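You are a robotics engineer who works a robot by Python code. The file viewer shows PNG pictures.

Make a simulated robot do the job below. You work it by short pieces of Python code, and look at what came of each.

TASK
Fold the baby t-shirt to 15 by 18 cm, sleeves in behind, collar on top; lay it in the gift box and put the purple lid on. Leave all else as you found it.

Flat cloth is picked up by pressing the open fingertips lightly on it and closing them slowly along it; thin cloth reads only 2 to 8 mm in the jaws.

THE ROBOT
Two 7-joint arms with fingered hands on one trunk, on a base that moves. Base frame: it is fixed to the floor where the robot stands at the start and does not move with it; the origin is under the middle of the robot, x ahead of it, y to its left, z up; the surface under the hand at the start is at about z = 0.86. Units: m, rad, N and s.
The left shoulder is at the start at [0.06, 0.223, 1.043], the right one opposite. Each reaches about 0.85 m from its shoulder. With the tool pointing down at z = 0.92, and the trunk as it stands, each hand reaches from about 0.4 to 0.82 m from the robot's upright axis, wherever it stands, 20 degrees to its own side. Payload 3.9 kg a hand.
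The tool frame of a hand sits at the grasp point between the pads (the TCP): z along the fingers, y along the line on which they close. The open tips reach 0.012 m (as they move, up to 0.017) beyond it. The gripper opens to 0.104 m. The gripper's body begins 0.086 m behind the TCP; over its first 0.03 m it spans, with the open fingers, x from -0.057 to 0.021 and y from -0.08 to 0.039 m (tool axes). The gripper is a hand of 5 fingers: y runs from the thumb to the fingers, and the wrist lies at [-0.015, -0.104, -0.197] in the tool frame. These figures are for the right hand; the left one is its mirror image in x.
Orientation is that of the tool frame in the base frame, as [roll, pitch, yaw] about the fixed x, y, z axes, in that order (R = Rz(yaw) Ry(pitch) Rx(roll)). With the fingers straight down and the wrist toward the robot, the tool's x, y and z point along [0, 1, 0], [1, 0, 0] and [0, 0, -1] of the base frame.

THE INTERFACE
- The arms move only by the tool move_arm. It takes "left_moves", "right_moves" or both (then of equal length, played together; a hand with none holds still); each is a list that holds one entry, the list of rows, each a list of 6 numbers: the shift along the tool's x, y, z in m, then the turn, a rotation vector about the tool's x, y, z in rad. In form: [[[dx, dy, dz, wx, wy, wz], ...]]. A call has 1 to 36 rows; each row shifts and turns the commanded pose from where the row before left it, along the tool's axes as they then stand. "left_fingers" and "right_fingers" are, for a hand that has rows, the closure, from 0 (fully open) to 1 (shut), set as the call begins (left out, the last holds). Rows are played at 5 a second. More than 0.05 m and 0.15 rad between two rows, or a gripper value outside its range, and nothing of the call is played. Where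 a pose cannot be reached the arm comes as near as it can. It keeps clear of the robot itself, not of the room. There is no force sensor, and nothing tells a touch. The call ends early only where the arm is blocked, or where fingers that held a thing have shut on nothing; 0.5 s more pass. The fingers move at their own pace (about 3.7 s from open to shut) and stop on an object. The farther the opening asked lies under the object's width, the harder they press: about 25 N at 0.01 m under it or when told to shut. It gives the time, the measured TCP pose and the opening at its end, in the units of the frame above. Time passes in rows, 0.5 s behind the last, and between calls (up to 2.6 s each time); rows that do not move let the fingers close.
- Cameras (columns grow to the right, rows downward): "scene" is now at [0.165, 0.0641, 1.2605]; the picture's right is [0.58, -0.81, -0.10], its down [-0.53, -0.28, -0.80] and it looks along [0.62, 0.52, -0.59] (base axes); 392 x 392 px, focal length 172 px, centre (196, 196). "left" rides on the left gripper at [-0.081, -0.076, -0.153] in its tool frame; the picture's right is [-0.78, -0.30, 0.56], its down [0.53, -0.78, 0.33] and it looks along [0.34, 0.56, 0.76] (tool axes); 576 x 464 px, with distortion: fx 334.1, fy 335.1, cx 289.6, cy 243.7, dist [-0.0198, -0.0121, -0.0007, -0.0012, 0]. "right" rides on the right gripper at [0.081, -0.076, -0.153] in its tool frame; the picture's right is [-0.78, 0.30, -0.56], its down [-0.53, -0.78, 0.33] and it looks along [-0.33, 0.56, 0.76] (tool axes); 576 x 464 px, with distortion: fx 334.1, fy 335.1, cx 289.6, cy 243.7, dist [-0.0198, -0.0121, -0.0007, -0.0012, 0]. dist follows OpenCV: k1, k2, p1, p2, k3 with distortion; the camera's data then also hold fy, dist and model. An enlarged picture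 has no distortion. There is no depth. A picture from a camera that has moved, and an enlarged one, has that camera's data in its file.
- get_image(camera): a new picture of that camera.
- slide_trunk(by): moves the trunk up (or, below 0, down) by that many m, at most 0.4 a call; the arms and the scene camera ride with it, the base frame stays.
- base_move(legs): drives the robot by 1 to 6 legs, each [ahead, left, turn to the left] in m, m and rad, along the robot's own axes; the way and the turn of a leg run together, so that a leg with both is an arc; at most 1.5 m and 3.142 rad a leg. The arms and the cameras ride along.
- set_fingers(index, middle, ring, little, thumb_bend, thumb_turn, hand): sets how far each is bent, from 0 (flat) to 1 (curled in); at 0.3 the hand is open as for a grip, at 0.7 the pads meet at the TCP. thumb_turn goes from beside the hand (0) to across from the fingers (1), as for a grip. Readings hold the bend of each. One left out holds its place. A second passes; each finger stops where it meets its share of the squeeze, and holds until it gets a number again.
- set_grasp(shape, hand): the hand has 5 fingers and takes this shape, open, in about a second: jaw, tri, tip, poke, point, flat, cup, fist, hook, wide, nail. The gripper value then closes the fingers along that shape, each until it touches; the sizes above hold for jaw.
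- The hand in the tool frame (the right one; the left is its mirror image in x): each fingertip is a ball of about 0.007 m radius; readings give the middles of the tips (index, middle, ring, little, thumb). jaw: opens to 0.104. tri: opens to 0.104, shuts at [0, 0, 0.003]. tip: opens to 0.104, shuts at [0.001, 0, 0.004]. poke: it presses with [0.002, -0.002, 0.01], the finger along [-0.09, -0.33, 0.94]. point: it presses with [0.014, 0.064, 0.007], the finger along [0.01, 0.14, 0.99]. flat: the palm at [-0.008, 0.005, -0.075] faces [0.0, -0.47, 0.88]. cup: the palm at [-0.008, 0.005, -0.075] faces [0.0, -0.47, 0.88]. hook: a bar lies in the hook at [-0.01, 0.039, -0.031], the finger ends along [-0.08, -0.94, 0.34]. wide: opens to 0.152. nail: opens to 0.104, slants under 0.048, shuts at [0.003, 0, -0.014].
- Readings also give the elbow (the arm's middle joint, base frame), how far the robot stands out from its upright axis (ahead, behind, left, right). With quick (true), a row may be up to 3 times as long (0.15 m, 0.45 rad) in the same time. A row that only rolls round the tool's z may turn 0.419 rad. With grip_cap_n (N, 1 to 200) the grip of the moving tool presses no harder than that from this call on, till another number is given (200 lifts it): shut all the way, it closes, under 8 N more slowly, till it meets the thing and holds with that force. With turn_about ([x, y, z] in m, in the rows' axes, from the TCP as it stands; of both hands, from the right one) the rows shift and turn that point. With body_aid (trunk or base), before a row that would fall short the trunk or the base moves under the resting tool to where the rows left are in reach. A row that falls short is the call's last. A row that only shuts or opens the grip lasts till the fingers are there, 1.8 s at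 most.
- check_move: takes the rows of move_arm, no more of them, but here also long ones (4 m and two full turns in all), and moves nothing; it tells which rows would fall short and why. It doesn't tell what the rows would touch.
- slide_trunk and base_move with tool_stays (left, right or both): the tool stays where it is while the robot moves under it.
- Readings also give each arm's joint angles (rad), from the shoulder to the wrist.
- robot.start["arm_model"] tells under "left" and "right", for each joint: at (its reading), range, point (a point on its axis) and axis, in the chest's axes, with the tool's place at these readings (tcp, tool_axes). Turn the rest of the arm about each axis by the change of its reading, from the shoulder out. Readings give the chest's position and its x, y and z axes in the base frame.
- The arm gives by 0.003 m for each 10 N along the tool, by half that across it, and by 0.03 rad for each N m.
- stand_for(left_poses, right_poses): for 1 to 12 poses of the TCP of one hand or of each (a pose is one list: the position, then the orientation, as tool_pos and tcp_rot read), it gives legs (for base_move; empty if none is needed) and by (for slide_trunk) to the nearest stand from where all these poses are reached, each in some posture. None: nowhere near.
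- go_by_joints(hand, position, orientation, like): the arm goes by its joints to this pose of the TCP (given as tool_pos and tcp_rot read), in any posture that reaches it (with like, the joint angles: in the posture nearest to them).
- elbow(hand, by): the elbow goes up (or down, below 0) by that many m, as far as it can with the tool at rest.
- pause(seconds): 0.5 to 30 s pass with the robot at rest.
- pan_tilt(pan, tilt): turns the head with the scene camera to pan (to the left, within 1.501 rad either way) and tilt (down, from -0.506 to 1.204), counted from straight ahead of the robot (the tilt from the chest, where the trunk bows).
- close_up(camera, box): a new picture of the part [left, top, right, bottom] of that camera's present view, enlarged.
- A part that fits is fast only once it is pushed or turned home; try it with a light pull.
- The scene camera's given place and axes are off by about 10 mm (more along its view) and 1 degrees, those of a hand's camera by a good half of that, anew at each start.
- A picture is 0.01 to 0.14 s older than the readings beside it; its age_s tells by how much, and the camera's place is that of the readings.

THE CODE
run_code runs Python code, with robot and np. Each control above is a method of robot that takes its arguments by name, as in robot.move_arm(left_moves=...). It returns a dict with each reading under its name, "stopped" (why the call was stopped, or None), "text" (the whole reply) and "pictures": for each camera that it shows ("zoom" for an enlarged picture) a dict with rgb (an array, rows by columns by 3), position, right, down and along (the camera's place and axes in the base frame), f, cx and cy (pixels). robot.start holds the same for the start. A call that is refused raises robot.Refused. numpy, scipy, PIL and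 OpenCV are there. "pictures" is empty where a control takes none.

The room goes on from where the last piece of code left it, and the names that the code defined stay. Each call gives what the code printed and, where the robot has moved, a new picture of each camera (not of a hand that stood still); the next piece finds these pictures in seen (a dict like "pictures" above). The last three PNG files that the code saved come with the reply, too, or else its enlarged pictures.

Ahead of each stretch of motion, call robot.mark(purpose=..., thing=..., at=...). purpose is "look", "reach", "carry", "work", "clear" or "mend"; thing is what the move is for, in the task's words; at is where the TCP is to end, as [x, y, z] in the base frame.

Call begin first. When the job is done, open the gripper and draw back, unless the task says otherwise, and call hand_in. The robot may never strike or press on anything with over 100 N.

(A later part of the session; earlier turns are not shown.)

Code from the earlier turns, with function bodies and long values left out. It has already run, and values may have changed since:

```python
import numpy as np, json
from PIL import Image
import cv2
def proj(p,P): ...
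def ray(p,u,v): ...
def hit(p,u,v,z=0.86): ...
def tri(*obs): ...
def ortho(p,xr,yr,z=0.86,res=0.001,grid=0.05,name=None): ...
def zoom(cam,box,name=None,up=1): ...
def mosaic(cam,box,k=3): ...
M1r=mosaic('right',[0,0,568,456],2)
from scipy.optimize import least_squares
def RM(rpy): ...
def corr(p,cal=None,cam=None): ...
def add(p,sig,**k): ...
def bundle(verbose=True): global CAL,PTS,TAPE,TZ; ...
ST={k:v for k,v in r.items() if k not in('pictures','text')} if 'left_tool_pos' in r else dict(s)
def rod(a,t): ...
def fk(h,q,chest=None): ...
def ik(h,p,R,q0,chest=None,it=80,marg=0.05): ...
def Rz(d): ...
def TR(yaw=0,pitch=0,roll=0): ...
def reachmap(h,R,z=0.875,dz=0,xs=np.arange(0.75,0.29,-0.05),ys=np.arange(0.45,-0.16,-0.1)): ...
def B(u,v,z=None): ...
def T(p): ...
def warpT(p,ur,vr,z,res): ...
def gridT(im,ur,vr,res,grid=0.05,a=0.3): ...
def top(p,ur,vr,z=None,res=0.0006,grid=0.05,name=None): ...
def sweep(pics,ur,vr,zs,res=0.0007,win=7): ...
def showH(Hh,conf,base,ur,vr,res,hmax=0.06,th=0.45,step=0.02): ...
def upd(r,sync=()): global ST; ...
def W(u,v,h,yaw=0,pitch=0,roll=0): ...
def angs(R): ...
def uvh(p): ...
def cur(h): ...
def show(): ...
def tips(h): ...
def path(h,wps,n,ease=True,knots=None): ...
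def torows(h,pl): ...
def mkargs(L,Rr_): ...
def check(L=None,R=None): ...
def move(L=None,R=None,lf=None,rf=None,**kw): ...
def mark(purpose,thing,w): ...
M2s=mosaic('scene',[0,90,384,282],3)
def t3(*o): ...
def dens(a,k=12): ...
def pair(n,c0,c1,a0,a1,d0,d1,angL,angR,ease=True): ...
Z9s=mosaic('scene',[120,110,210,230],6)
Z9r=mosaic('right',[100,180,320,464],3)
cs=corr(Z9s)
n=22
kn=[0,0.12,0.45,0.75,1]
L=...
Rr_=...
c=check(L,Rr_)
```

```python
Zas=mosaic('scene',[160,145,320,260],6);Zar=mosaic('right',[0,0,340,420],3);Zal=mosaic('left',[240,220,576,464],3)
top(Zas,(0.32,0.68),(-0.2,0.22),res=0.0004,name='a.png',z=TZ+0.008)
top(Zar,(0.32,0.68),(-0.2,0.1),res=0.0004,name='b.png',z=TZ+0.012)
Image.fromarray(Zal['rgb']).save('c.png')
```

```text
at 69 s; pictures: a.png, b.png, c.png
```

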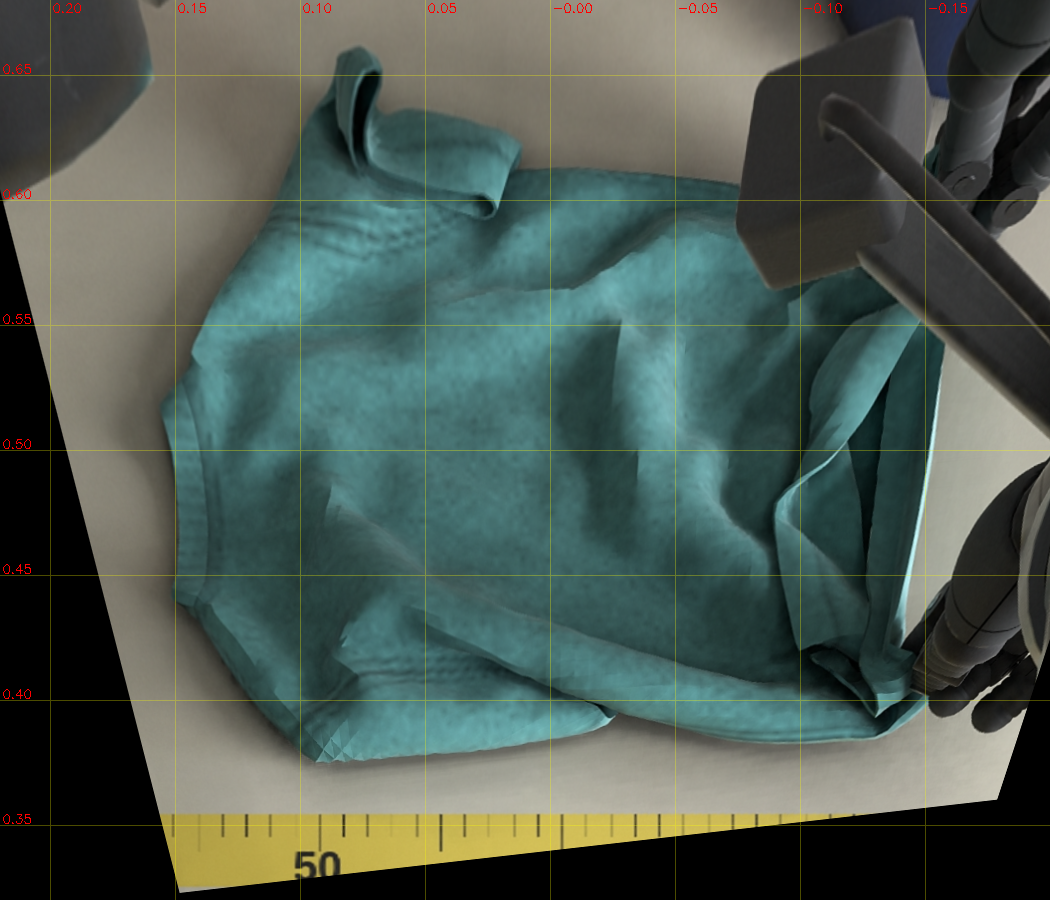

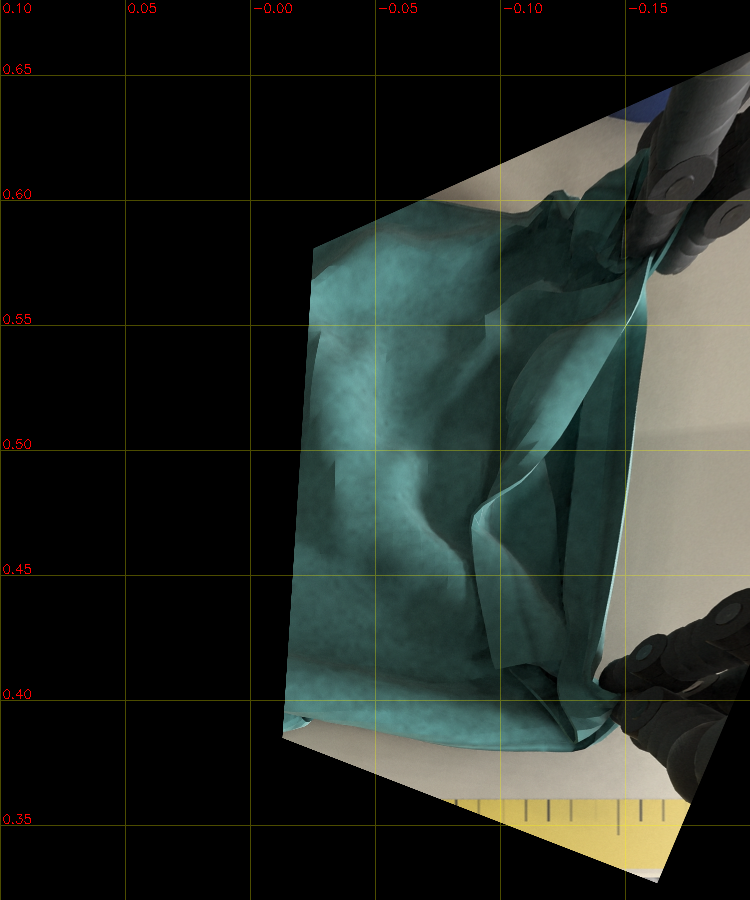

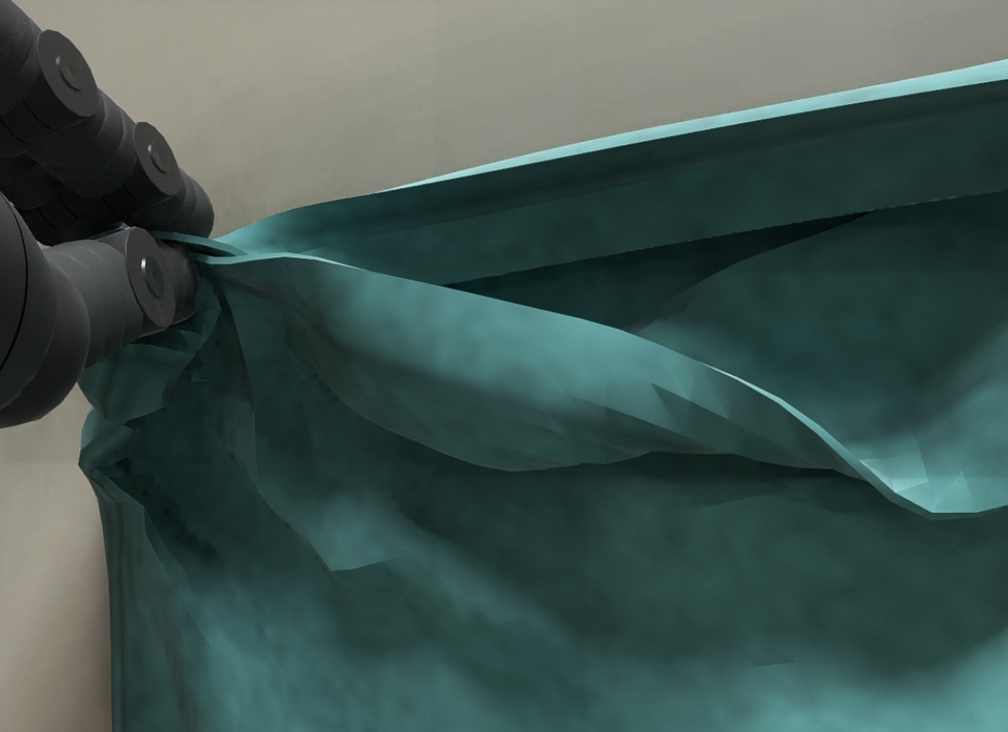

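```python
n=22;kn=[0,0.2,0.45,0.68,1]
L=path('left',[[0.568,-0.158,0.018,-80,0,0],[0.568,-0.182,0.014,-80,2,0],[0.563,-0.222,0.016,-80,2,0],[0.555,-0.225,0.10,-72,2,0]],n,knots=kn,ease=False)
Rr_=path('right',[[0.396,-0.145,0.018,-40,0,0],[0.403,-0.168,0.014,-40,2,0],[0.398,-0.208,0.018,-40,2,0],[0.41,-0.27,0.10,-15,2,0]],n,knots=kn,ease=False)
c=check(L,Rr_)
if 'every row is in reach' in c['text']:
    mark('clear','baby t-shirt (let go of the hem)',Rr_[-1])
    r=move(L,Rr_,lf=0.55,rf=0.55)
    Zas=mosaic('scene',[160,145,320,260],6)
    top(Zas,(0.32,0.68),(-0.24,0.2),res=0.0004,name='a.png',z=TZ+0.008)
```

```text
left hand would fall short: row 14, 22 (row 14: joint 2 at its end (1 is at the shoulder); short by 0.005 m and 0.0 rad; no clear posture reaches the last pose from here; it does with the base 0.1 m ahead and 0.0 to the left; it does with the tool turned by [-0.07, -0.244, 0.0] rad about the base axes; with body_aid the robot looks for a place from which the rows are in reach)
left fingertips at the last pose, as now bent (base frame): [[0.587, -0.113, 0.957], [0.599, -0.103, 0.956], [0.613, -0.093, 0.96], [0.627, -0.087, 0.973], [0.588, -0.101, 0.958]]
right fingertips at the last pose, as now bent (base frame): [[0.463, -0.172, 0.957], [0.453, -0.192, 0.958], [0.456, -0.208, 0.962], [0.457, -0.223, 0.974], [0.458, -0.181, 0.961]]
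at 69 s; pictures: scene
```

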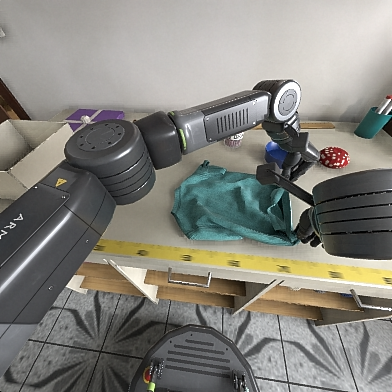

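```python
L=path('left',[[0.568,-0.158,0.020,-80,5,0],[0.567,-0.182,0.020,-78,12,0],[0.560,-0.220,0.025,-75,20,0],[0.55,-0.20,0.11,-65,20,0]],n,knots=kn,ease=False)
c=check(L,Rr_)
if 'every row is in reach' in c['text']:
    mark('clear','baby t-shirt (let go of the hem)',Rr_[-1])
    r=move(L,Rr_,lf=0.55,rf=0.55)
    Zas=mosaic('scene',[160,145,320,260],6)
    top(Zas,(0.32,0.68),(-0.24,0.2),res=0.0004,name='a.png',z=TZ+0.008)
```

```text
every row is in reach
left fingertips at the last pose, as now bent (base frame): [[0.578, -0.091, 0.969], [0.59, -0.079, 0.967], [0.602, -0.067, 0.97], [0.612, -0.056, 0.983], [0.579, -0.078, 0.966]]
right fingertips at the last pose, as now bent (base frame): [[0.463, -0.172, 0.957], [0.453, -0.192, 0.958], [0.456, -0.208, 0.962], [0.457, -0.223, 0.974], [0.458, -0.181, 0.961]]
left uvh [ 0.5502 -0.2012  0.1083] ang [-65.2  19.7   0. ] err [ 0.2 -1.2 -1.7] w 0.0471 jaw q [1.944, -0.042, -1.59, 1.23, 1.578, -0.63, 0.223] elbow [0.385 0.239 0.245]
right uvh [ 0.4111 -0.271   0.0999] ang [-14.9   1.9   0. ] err [ 1.1 -1.  -0.1] w 0.0469 jaw q [2.583, 1.398, -1.976, 2.384, -1.813, 1.529, -1.932] elbow [ 0.123 -0.493  0.231]
stopped None clock 73.9 chest [0.028 0.047 0.187]
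at 74 s; pictures: scene, right, left, a.png
```

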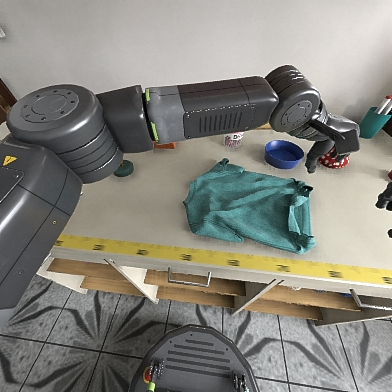

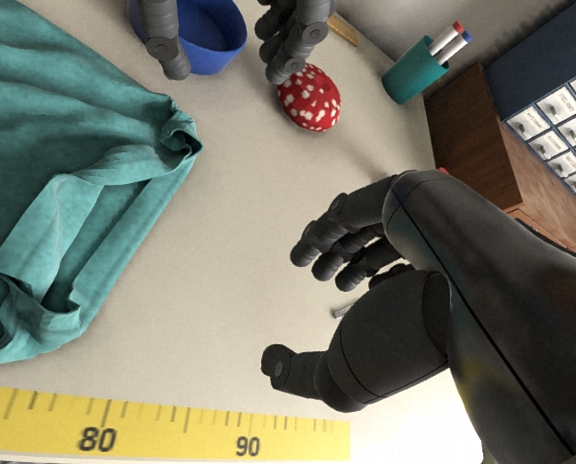

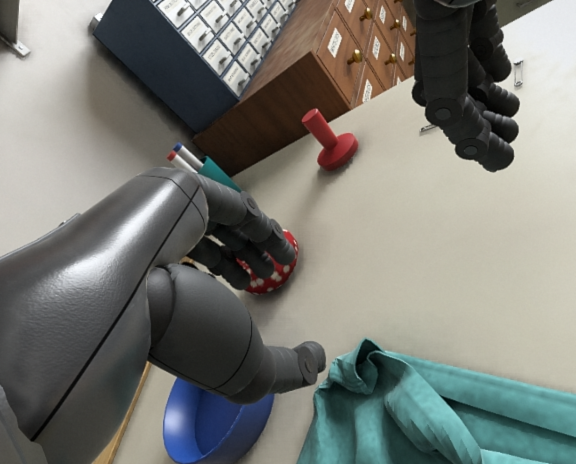

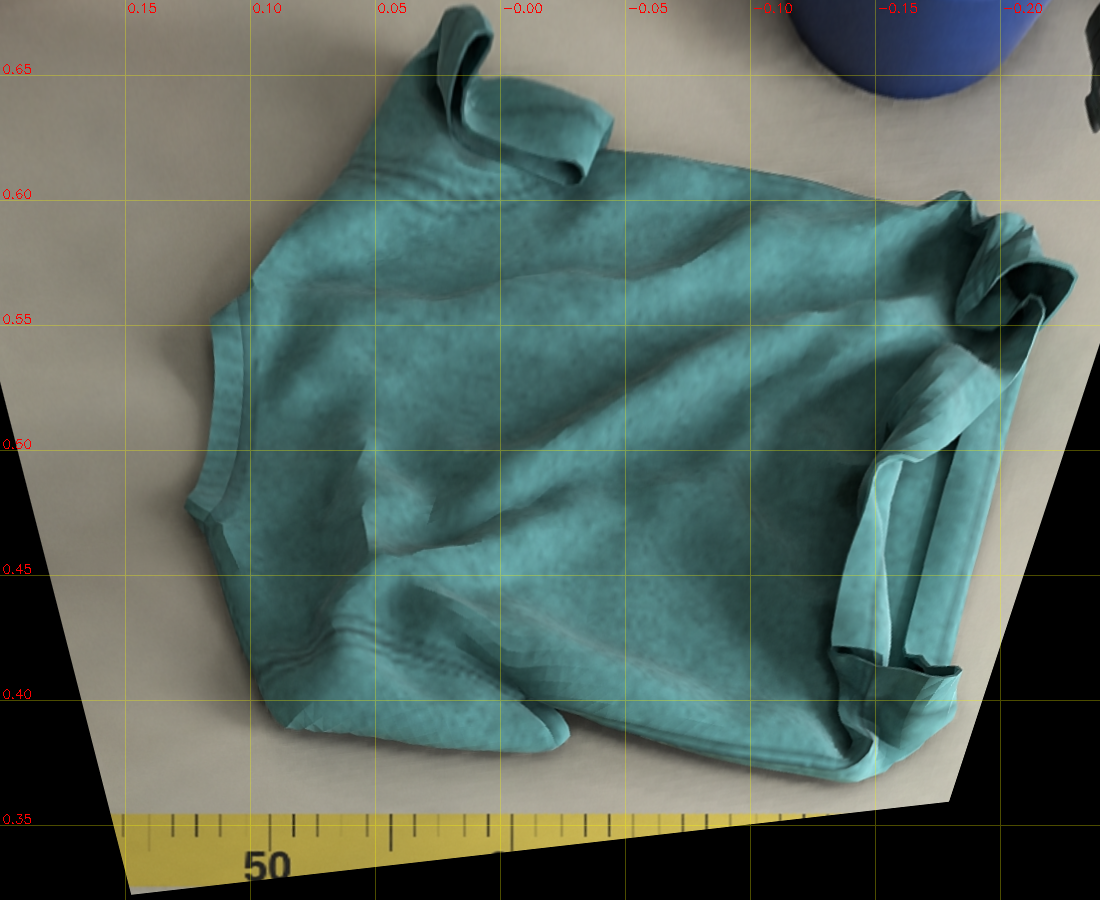

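```python
Zar=mosaic('right',[0,60,230,380],3);Image.fromarray(Zar['rgb']).save('a.png')
Zal=mosaic('left',[290,320,576,464],4);Image.fromarray(Zal['rgb']).save('b.png')
Image.fromarray(Zas['rgb']).resize((1200,862),Image.LANCZOS).save('c.png')
```

```text
at 74 s; pictures: a.png, b.png, c.png
```

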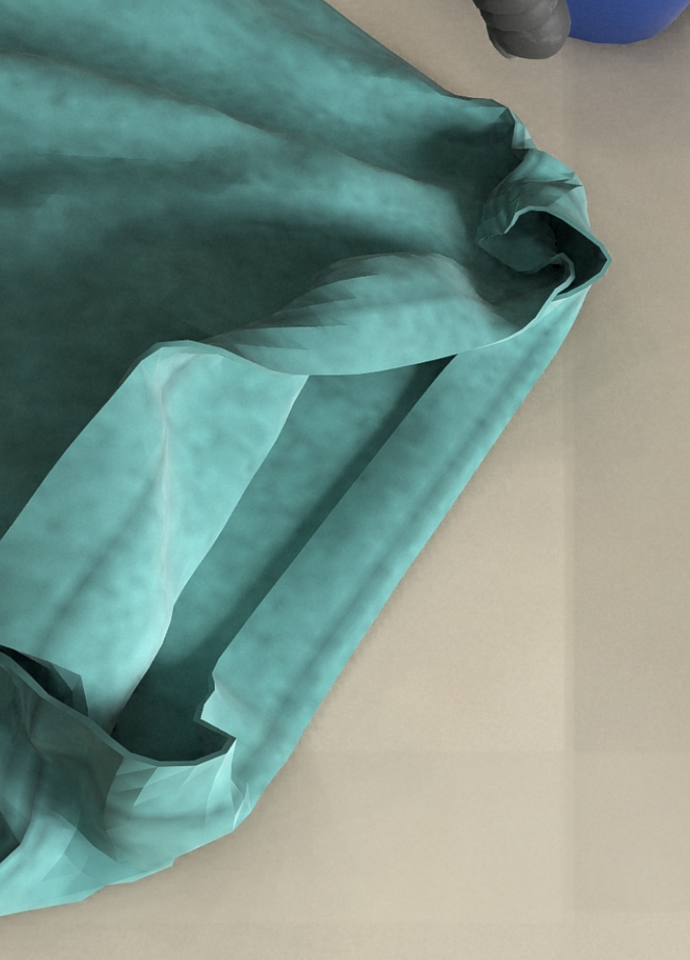

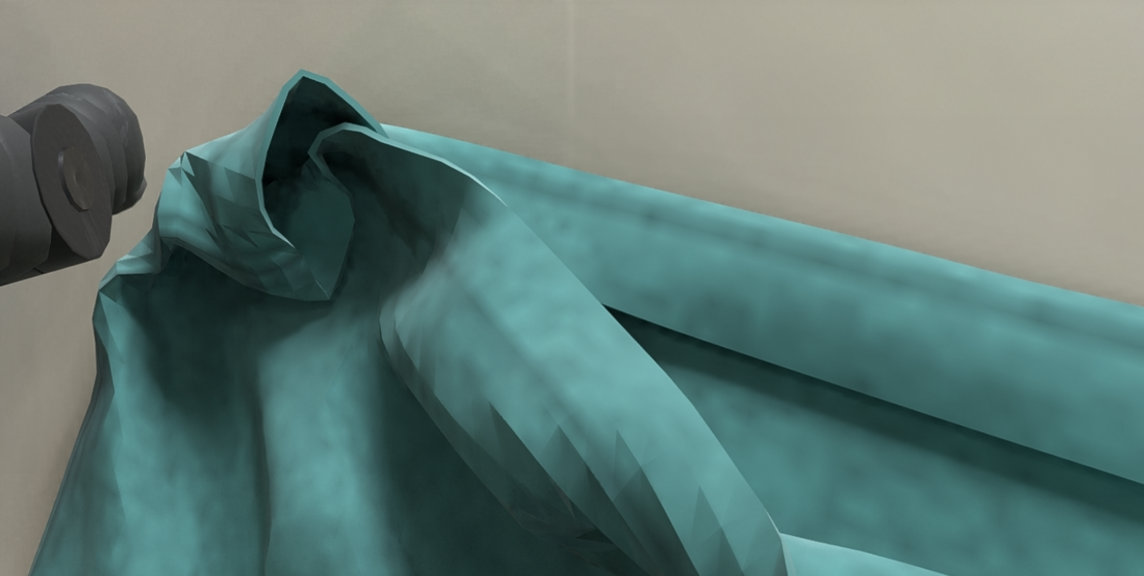

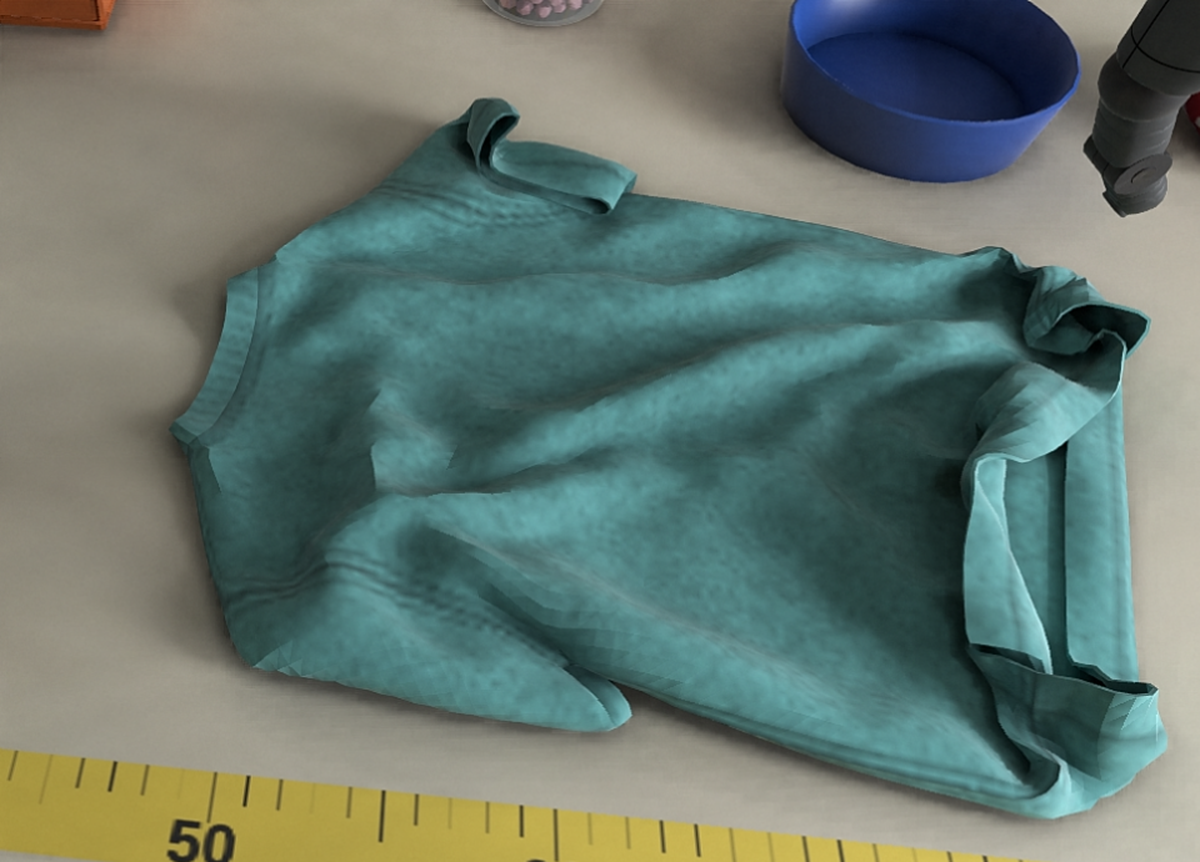

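```python
k=0.8
def S(a,b):return (Zas,a*k,b*k)
print('far tip',t3(S(1149,319),(Zar,609,258),(Zal,303,70)))
print('far corner',t3(S(1030,335),(Zar,480,243),(Zal,329,298)))
print('far inner loop',t3(S(1101,332),(Zar,560,254),(Zal,310,152)))
print('far seam bump',t3(S(1000,248),(Zar,508,104),(Zal,98,293)))
print('back hem kink',t3(S(978,458),(Zar,165,343),(Zal,783,537)))
print('near wall right',t3(S(1156,687),(Zar,233,740)))
print('near wall notch',t3(S(1072,662),(Zar,215,672)))
print('near wall mid',t3(S(1035,654),(Zar,80,677)))
print('near wall low',t3(S(1166,742),(Zar,240,826)))
cs=corr(Zas)
for nm,(a,b) in dict(nearcorner=(971,647),farcuffA=(490,100),farcuffB=(606,210),nearsl=(630,712),shoulder=(255,665),collarN=(173,430),collarF=(229,280)).items():
    print(nm,[uvh(hit(cs,a*k,b*k,TZ+h_)).round(3).tolist() for h_ in (0.005,0.015,0.025,0.035)])
ur,vr=(0.34,0.64),(-0.25,-0.08);res=0.0003
Hh,cf=sweep([Zar,Zas],ur,vr,np.arange(TZ,TZ+0.05,0.001),res=res,win=10)
base=warpT(corr(Zar),ur,vr,TZ+0.012,res)
Image.fromarray(showH(cv2.medianBlur(Hh.astype(np.float32),5),cf,base,ur,vr,res,hmax=0.04,th=0.5,step=0.009)).save('a.png')
```

```text
far tip (array([ 0.5514, -0.2166,  0.0252]), [0.0006, 0.0006, 0.0004])
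far corner (array([ 0.5542, -0.1848,  0.0064]), [0.0029, 0.0022, 0.001])
far inner loop (array([ 0.5546, -0.2061,  0.0143]), [0.0002, 0.0007, 0.0007])
far seam bump (array([ 0.5968, -0.1805,  0.014 ]), [0.0002, 0.0, 0.0001])
back hem kink (array([ 0.4762, -0.1429,  0.0323]), [0.0048, 0.0067, 0.0109])
near wall right (array([ 0.4028, -0.1727,  0.0253]), [0.0001, 0.0001])
near wall notch (array([ 0.4211, -0.165 ,  0.003 ]), [0.0007, 0.0007])
near wall mid (array([ 0.4113, -0.1452,  0.0196]), [0.0019, 0.0019])
near wall low (array([ 0.3909, -0.1785,  0.0135]), [0.0012, 0.0012])
nearcorner [[0.422, -0.134, 0.005], [0.416, -0.129, 0.015], [0.41, -0.124, 0.025], [0.404, -0.118, 0.035]]
farcuffA [[0.68, 0.015, 0.005], [0.667, 0.017, 0.015], [0.654, 0.018, 0.025], [0.641, 0.019, 0.035]]
farcuffB [[0.613, -0.032, 0.005], [0.601, -0.03, 0.015], [0.59, -0.027, 0.025], [0.578, -0.025, 0.035]]
nearsl [[0.389, -0.028, 0.005], [0.383, -0.026, 0.015], [0.378, -0.023, 0.025], [0.373, -0.021, 0.035]]
shoulder [[0.391, 0.085, 0.005], [0.386, 0.085, 0.015], [0.381, 0.084, 0.025], [0.376, 0.083, 0.035]]
collarN [[0.48, 0.126, 0.005], [0.472, 0.124, 0.015], [0.464, 0.122, 0.025], [0.457, 0.12, 0.035]]
collarF [[0.556, 0.116, 0.005], [0.546, 0.114, 0.015], [0.536, 0.113, 0.025], [0.526, 0.111, 0.035]]
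at 74 s; pictures: a.png
```

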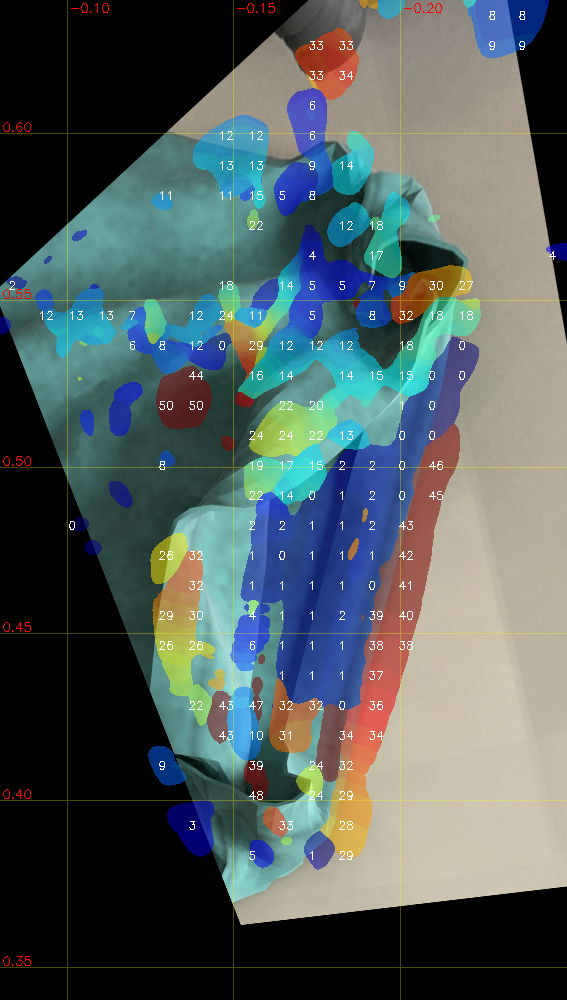

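```python
def fitcircle(obs,h0):
    def f(x):
        res=[]
        for p,pts in obs:
            c=corr(p)
            for a,b in pts:
                X=uvh(hit(c,a,b,TZ+x[3]));res.append(np.hypot(X[0]-x[0],X[1]-x[1])-x[2])
        return res
    return least_squares(f,[0.70,-0.17,0.055,h0])
sol=fitcircle([(M2s,[(798,172),(830,152),(870,154),(914,188),(890,210),(850,212),(812,197)]),(M1r,[(648,268),(700,298),(733,350),(614,305),(622,350),(650,390)])],0.035)
print(sol.x.round(4),np.round(sol.fun,4))
print('bottom near',uvh(hit(corr(Zas),950*k,182*k,TZ)))
# silhouette of the right hand's index finger from the left camera, in the right tool frame (plane x=0.006)
pl=corr(dict(seen['left'],cam='left')) if 'left' in seen else None
im=robot.close_up(camera='left',box=[380,0,576,190])['pictures']['zoom'];im['cam']='left'
Image.fromarray(im['rgb']).resize((int(im['rgb'].shape[1]*1.5),int(im['rgb'].shape[0]*1.5))).save('a.png')
im2=zoom('scene',[280,100,380,200],'b.png',2)
```

```text
[ 0.6927 -0.1626  0.0568  0.044 ] [ 0.0006 -0.0027  0.0027  0.0018 -0.0032  0.001   0.0034  0.001  -0.0021
  0.0004 -0.0012 -0.0007 -0.0011]
bottom near [ 0.65160842 -0.17888912  0.        ]
at 74 s; pictures: a.png, b.png
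```

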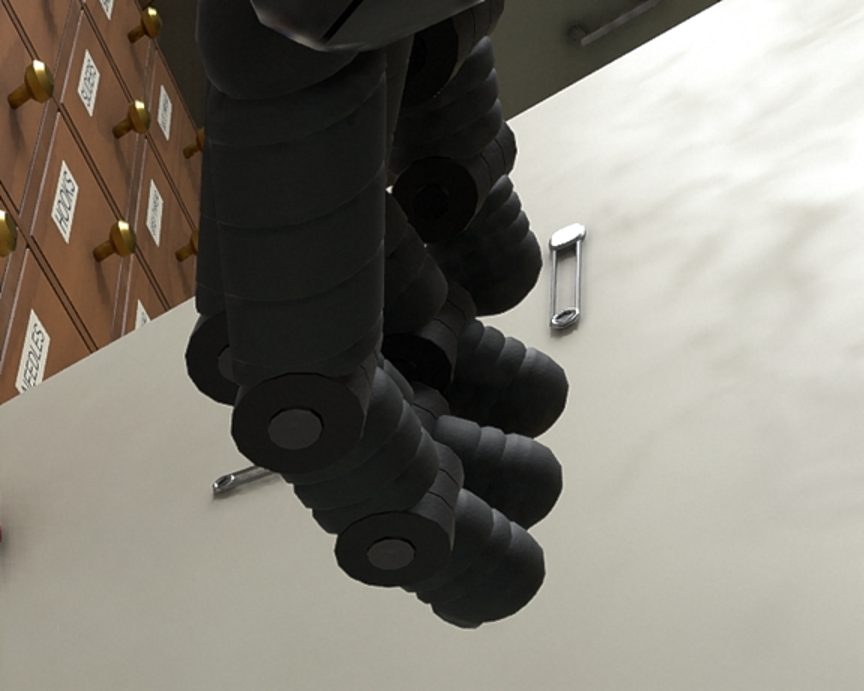

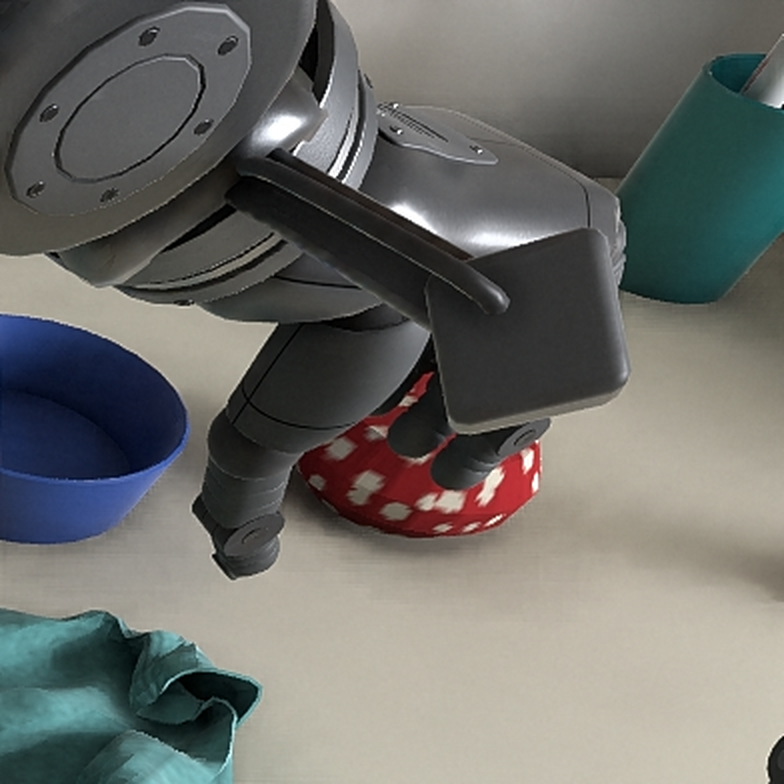

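```python
mark('reach','baby t-shirt (near sleeve and near hem corner)',[0.351,-0.351,0.10])
r=robot.base_move(legs=[[-0.06,-0.08,-0.004]]);upd(r,('left','right'));show();print(ST['robot x, y, heading'])
n=20
L=path('left',[[0.47,-0.12,0.12,-48,10,0],[0.395,0.035,0.065,-28,3,0]],n)
Rr_=path('right',[[0.40,-0.135,0.07,15,2,0]],n)
c=check(L,Rr_)
print(np.linalg.norm(L[:,:3]-Rr_[:,:3],axis=1).round(3))
```

```text
left uvh [ 0.4907 -0.2828  0.1084] ang [-65.2  19.9   0. ] err [0. 0. 0.] w 0.0471 jaw q [1.948, -0.042, -1.593, 1.234, 1.567, -0.627, 0.239] elbow [0.326 0.159 0.245]
right uvh [ 0.351  -0.3519  0.0993] ang [-15.2   2.    0.2] err [0. 0. 0.] w 0.0469 jaw q [2.583, 1.405, -1.974, 2.388, -1.815, 1.525, -1.93] elbow [ 0.06  -0.574  0.23 ]
stopped None clock 75.8 chest [-0.031 -0.033  0.187]
[-0.0465, -0.0429, 0.211]
every row is in reach
left fingertips at the last pose, as now bent (base frame): [[0.406, 0.102, 0.925], [0.412, 0.118, 0.925], [0.416, 0.133, 0.928], [0.422, 0.148, 0.941], [0.348, 0.125, 0.923]]
right fingertips at the last pose, as now bent (base frame): [[0.443, -0.03, 0.929], [0.45, -0.046, 0.929], [0.458, -0.059, 0.932], [0.467, -0.073, 0.945], [0.391, -0.064, 0.928]]
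[0.157 0.158 0.158 0.159 0.16  0.161 0.161 0.162 0.163 0.164 0.165 0.164
 0.164 0.164 0.164 0.164 0.165 0.167 0.169 0.17 ]
at 76 s; pictures: scene, right, left
```

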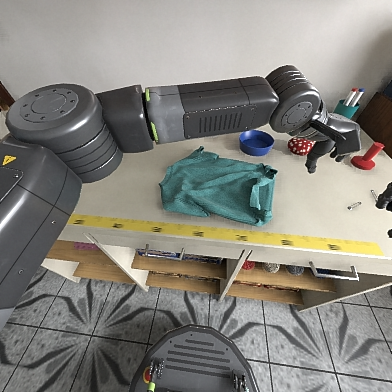

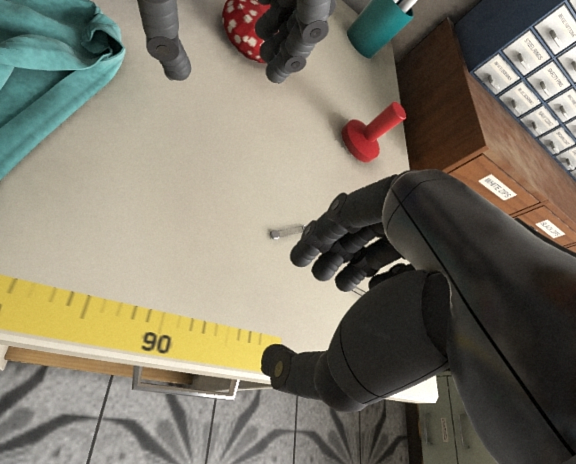

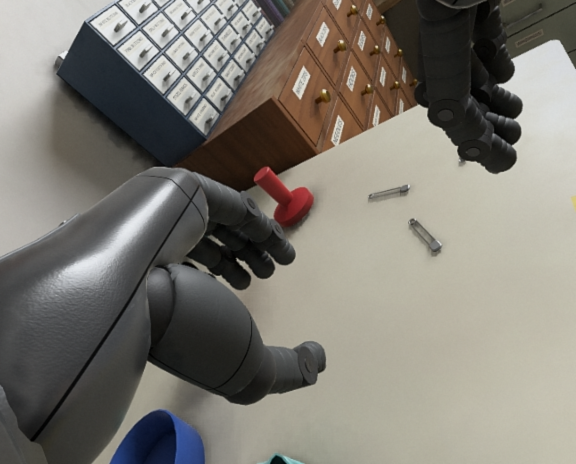

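```python
Zbs=mosaic('scene',[150,135,290,245],6)
Image.fromarray(Zbs['rgb']).resize((1120,880),Image.LANCZOS).save('a.png')
ur,vr=(0.33,0.68),(-0.24,0.14);res=0.0004
Hh,cf=sweep([Zbs,Zas],ur,vr,np.arange(TZ-0.004,TZ+0.045,0.001),res=res,win=11)
base=warpT(corr(Zbs),ur,vr,TZ+0.008,res)
Image.fromarray(showH(cv2.medianBlur(Hh.astype(np.float32),5),cf,base,ur,vr,res,hmax=0.035,th=0.45,step=0.012)).save('b.png')
a_=top(Zbs,(0.31,0.38),(-0.1,0.16),z=TZ,res=0.0003);b_=top(Zas,(0.31,0.38),(-0.1,0.16),z=TZ,res=0.0003)
Image.fromarray(np.vstack([a_,b_])).save('c.png')
```

```text
at 76 s; pictures: a.png, b.png, c.png
```

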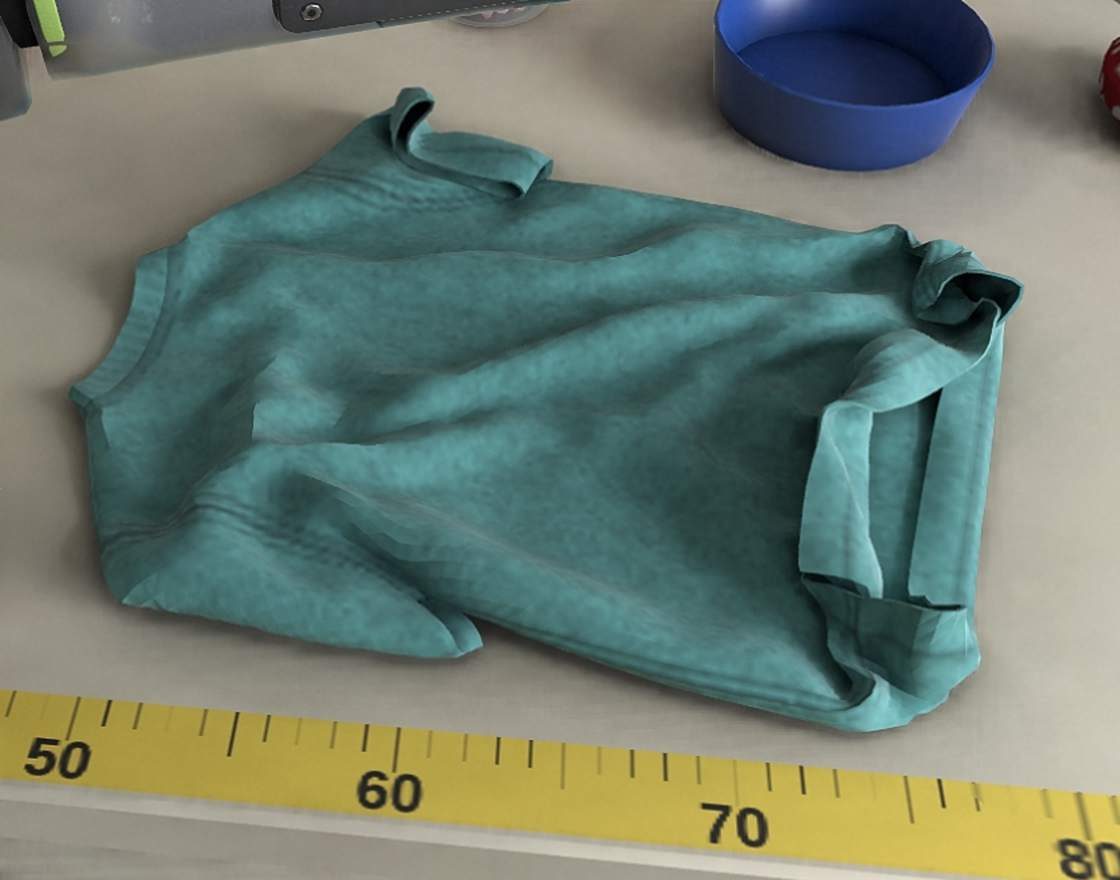

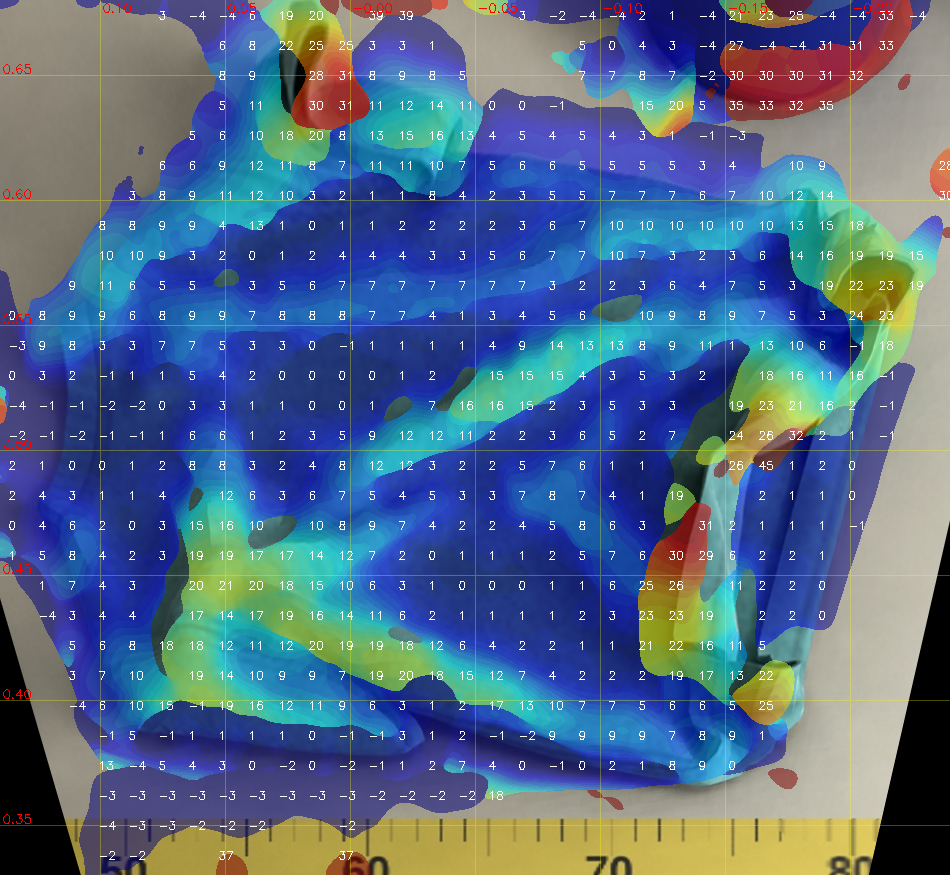

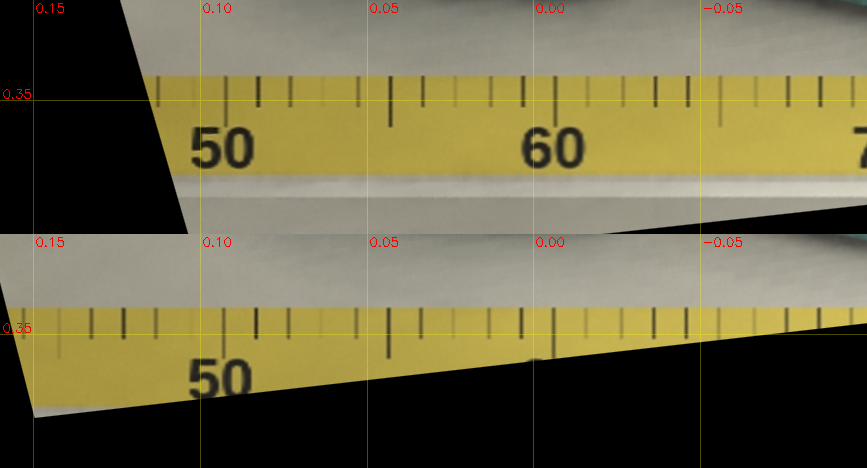

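```python
def S2(a,b):return (Zbs,a*0.75,b*0.75)
print('near corner',t3(S(971,647),S2(801,573)))
print('wall mid',t3(S(1045,670),S2(868,595)))
print('wall right',t3(S(1156,687),S2(965,606),(Zar,233,740)))
print('far cuff top',t3(S(490,100),S2(414,88)),'low',t3(S(606,212),S2(525,196)),'mid',t3(S(483,172),S2(404,160)))
print('collar',t3(S(171,430),S2(70,392)),t3(S(229,280),S2(139,257)))
n=20
L=path('left',[[0.46,-0.11,0.12,-45,10,0],[0.393,0.04,0.065,-20,3,0]],n)
Rr_=path('right',[[0.402,-0.132,0.07,18,2,0]],n)
c=check(L,Rr_)
if 'every row is in reach' in c['text']:
    mark('reach','baby t-shirt (near sleeve and near hem corner)',L[-1])
    r=move(L,Rr_,lf=0.52,rf=0.72)
    print(tips('left').round(4),tips('right').round(4))
```

```text
near corner (array([ 0.4125, -0.1256,  0.0213]), [0.0001, 0.0001])
wall mid (array([ 0.4079, -0.146 ,  0.0196]), [0.0002, 0.0002])
wall right (array([ 0.4029, -0.1726,  0.0249]), [0.0003, 0.0003, 0.0001])
far cuff top (array([0.6586, 0.0172, 0.0218]), [0.0003, 0.0003]) low (array([ 0.6188, -0.0339, -0.0012]), [0.0004, 0.0004]) mid (array([0.6292, 0.0183, 0.0062]), [0.0002, 0.0002])
collar (array([0.4799, 0.1263, 0.0048]), [0.0003, 0.0003]) (array([0.5496, 0.1151, 0.0111]), [0.0001, 0.0001])
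every row is in reach
left fingertips at the last pose, as now bent (base frame): [[0.405, 0.11, 0.925], [0.408, 0.127, 0.925], [0.41, 0.143, 0.928], [0.414, 0.158, 0.941], [0.344, 0.125, 0.923]]
right fingertips at the last pose, as now bent (base frame): [[0.443, -0.026, 0.929], [0.452, -0.041, 0.929], [0.46, -0.054, 0.932], [0.47, -0.067, 0.945], [0.393, -0.062, 0.928]]
left uvh [0.3923 0.0405 0.0655] ang [-20.    3.1   0.3] err [-0.7  0.5  0.5] w 0.0488 jaw q [2.248, 0.7, -1.827, 2.251, 1.225, -1.155, 1.328] elbow [0.239 0.389 0.304]
right uvh [ 0.4015 -0.1328  0.0702] ang [17.7  2.1  0.1] err [-0.5 -0.8  0.2] w 0.0294 jaw q [2.325, 0.775, -1.909, 2.238, -1.859, 1.107, -1.874] elbow [ 0.217 -0.469  0.311]
stopped None clock 81.1 chest [-0.032 -0.031  0.188]
[[0.4207 0.0238 0.0631]
 [0.4271 0.04   0.0638]
 [0.433  0.0557 0.0661]
 [0.4396 0.0696 0.08  ]
 [0.3627 0.051  0.061 ]] [[ 0.4209 -0.121   0.0672]
 [ 0.4258 -0.1367  0.067 ]
 [ 0.4306 -0.152   0.0698]
 [ 0.4375 -0.1659  0.0831]
 [ 0.381  -0.1393  0.0671]]
at 81 s; pictures: scene, right, left
```

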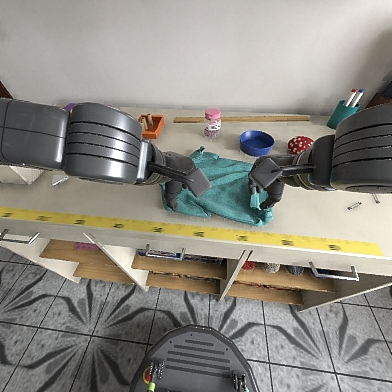

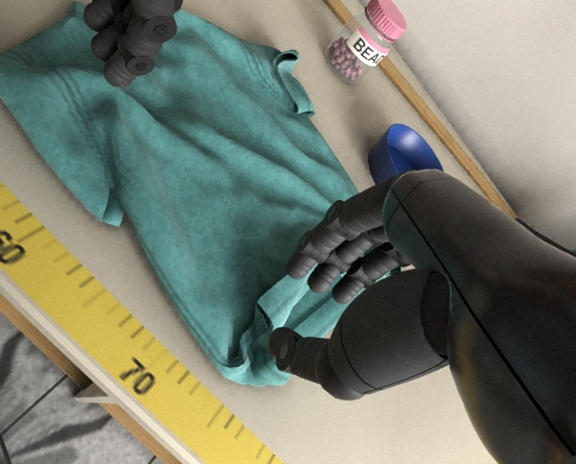

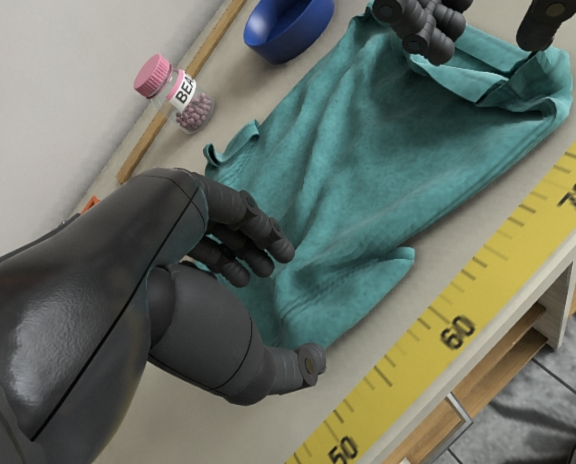

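```python
Zcl=mosaic('left',[450,30,576,140],6);Image.fromarray(Zcl['rgb']).save('a.png')
Zcr=mosaic('right',[200,270,330,400],6);Image.fromarray(Zcr['rgb']).save('b.png')
Zdr=mosaic('right',[0,20,170,250],4);Image.fromarray(Zdr['rgb']).save('c.png')
```

```text
at 81 s; pictures: a.png, b.png, c.png
```

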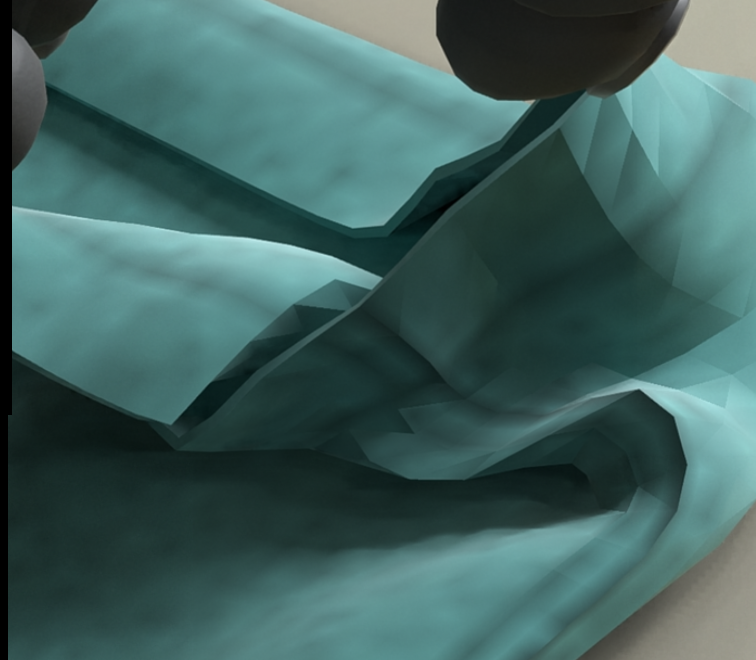

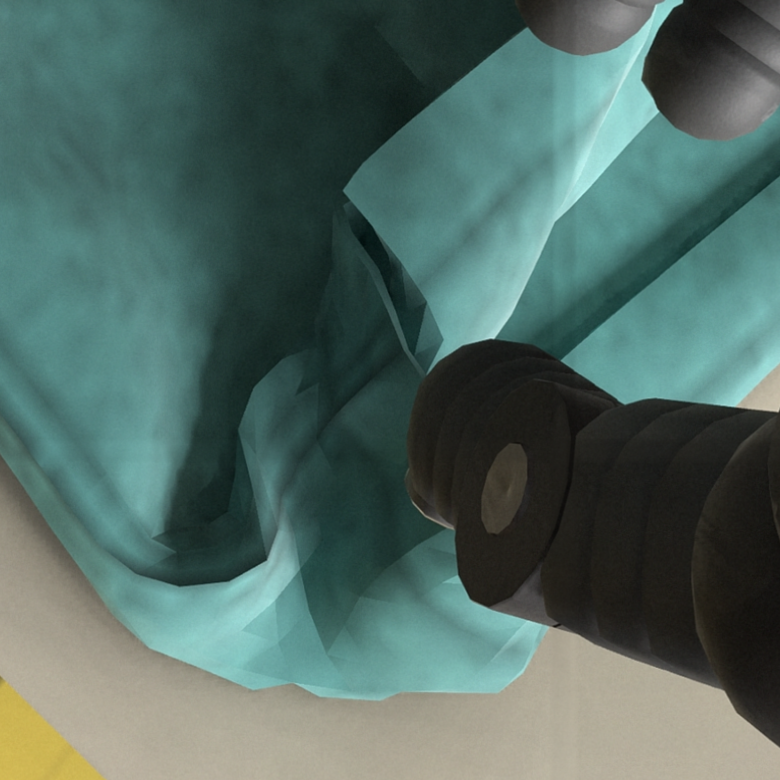

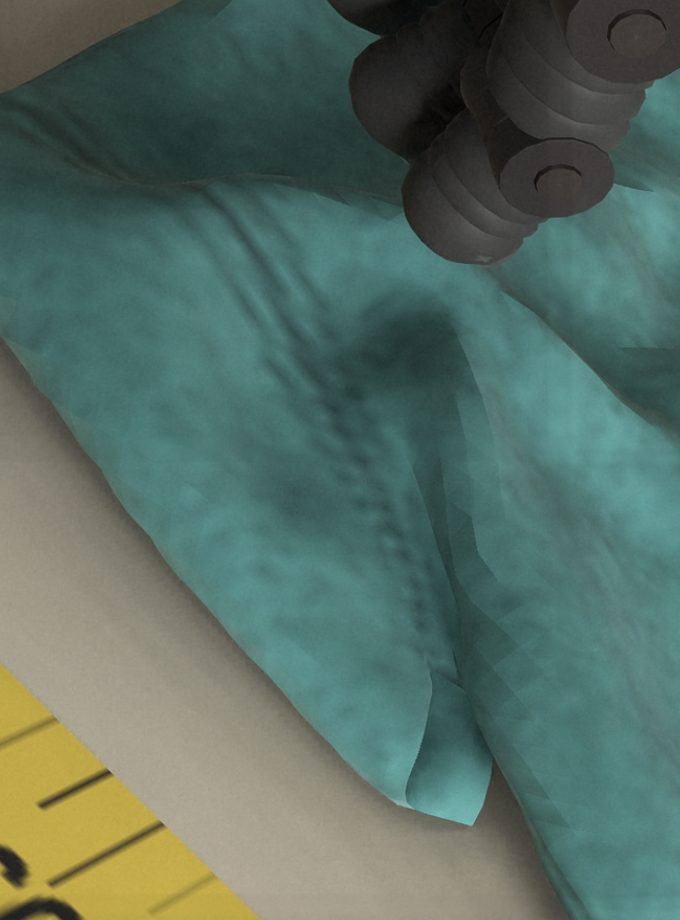

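```python
gl=[0.395,0.036,0.0135,-18,5,0];gr=[0.403,-0.134,0.016,18,2,0]
mark('reach','baby t-shirt (near sleeve and near hem corner)',gl)
r=move(path('left',[gl],5),path('right',[gr],5))
gl[2]=0.0125
r=move(path('left',[gl],9),path('right',[gr],9),lf=1,rf=1)
for h in('left','right'):print(ST[h+'_fingertips'])
za=zoom('left',[220,220,400,400],'a.png',1.4);zb=zoom('right',[190,220,370,400],'b.png',1.4)
```

```text
left uvh [0.3941 0.0366 0.0141] ang [-18.    4.9   0.1] err [-0.9  0.6  0.6] w 0.0488 jaw q [2.142, 0.667, -1.911, 2.297, 0.984, -1.155, 1.506] elbow [0.256 0.38  0.28 ]
right uvh [ 0.4019 -0.1339  0.0156] ang [17.7  2.1  0.1] err [-1.1  0.1 -0.4] w 0.0294 jaw q [2.217, 0.766, -1.988, 2.272, -2.058, 1.063, -1.77] elbow [ 0.231 -0.468  0.287]
stopped None clock 82.4 chest [-0.032 -0.031  0.188]
left uvh [0.395  0.0364 0.0136] ang [-18.    4.9   0.1] err [-0.   0.4  1.1] w 0.0 jaw q [2.14, 0.665, -1.911, 2.292, 0.983, -1.154, 1.504] elbow [0.257 0.38  0.279]
right uvh [ 0.402  -0.1342  0.0161] ang [17.7  2.1  0.1] err [-1.  -0.2  0.1] w 0.0 jaw q [2.217, 0.768, -1.988, 2.272, -2.058, 1.065, -1.77] elbow [ 0.231 -0.468  0.287]
stopped None clock 86.6 chest [-0.032 -0.031  0.188]
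[[-0.0062, 0.0052, 0.0048], [0.0104, 0.0043, 0.004], [0.0289, 0.0002, 0.0007], [0.0433, 0.0009, -0.0123], [0.0, -0.0074, 0.005]]
[[0.0062, 0.0009, 0.0047], [-0.0139, 0.0031, 0.0051], [-0.0284, 0.0005, 0.0003], [-0.0428, 0.0012, -0.0122], [-0.0019, -0.0036, 0.0024]]
at 87 s; pictures: scene, right, left, a.png, b.png
```

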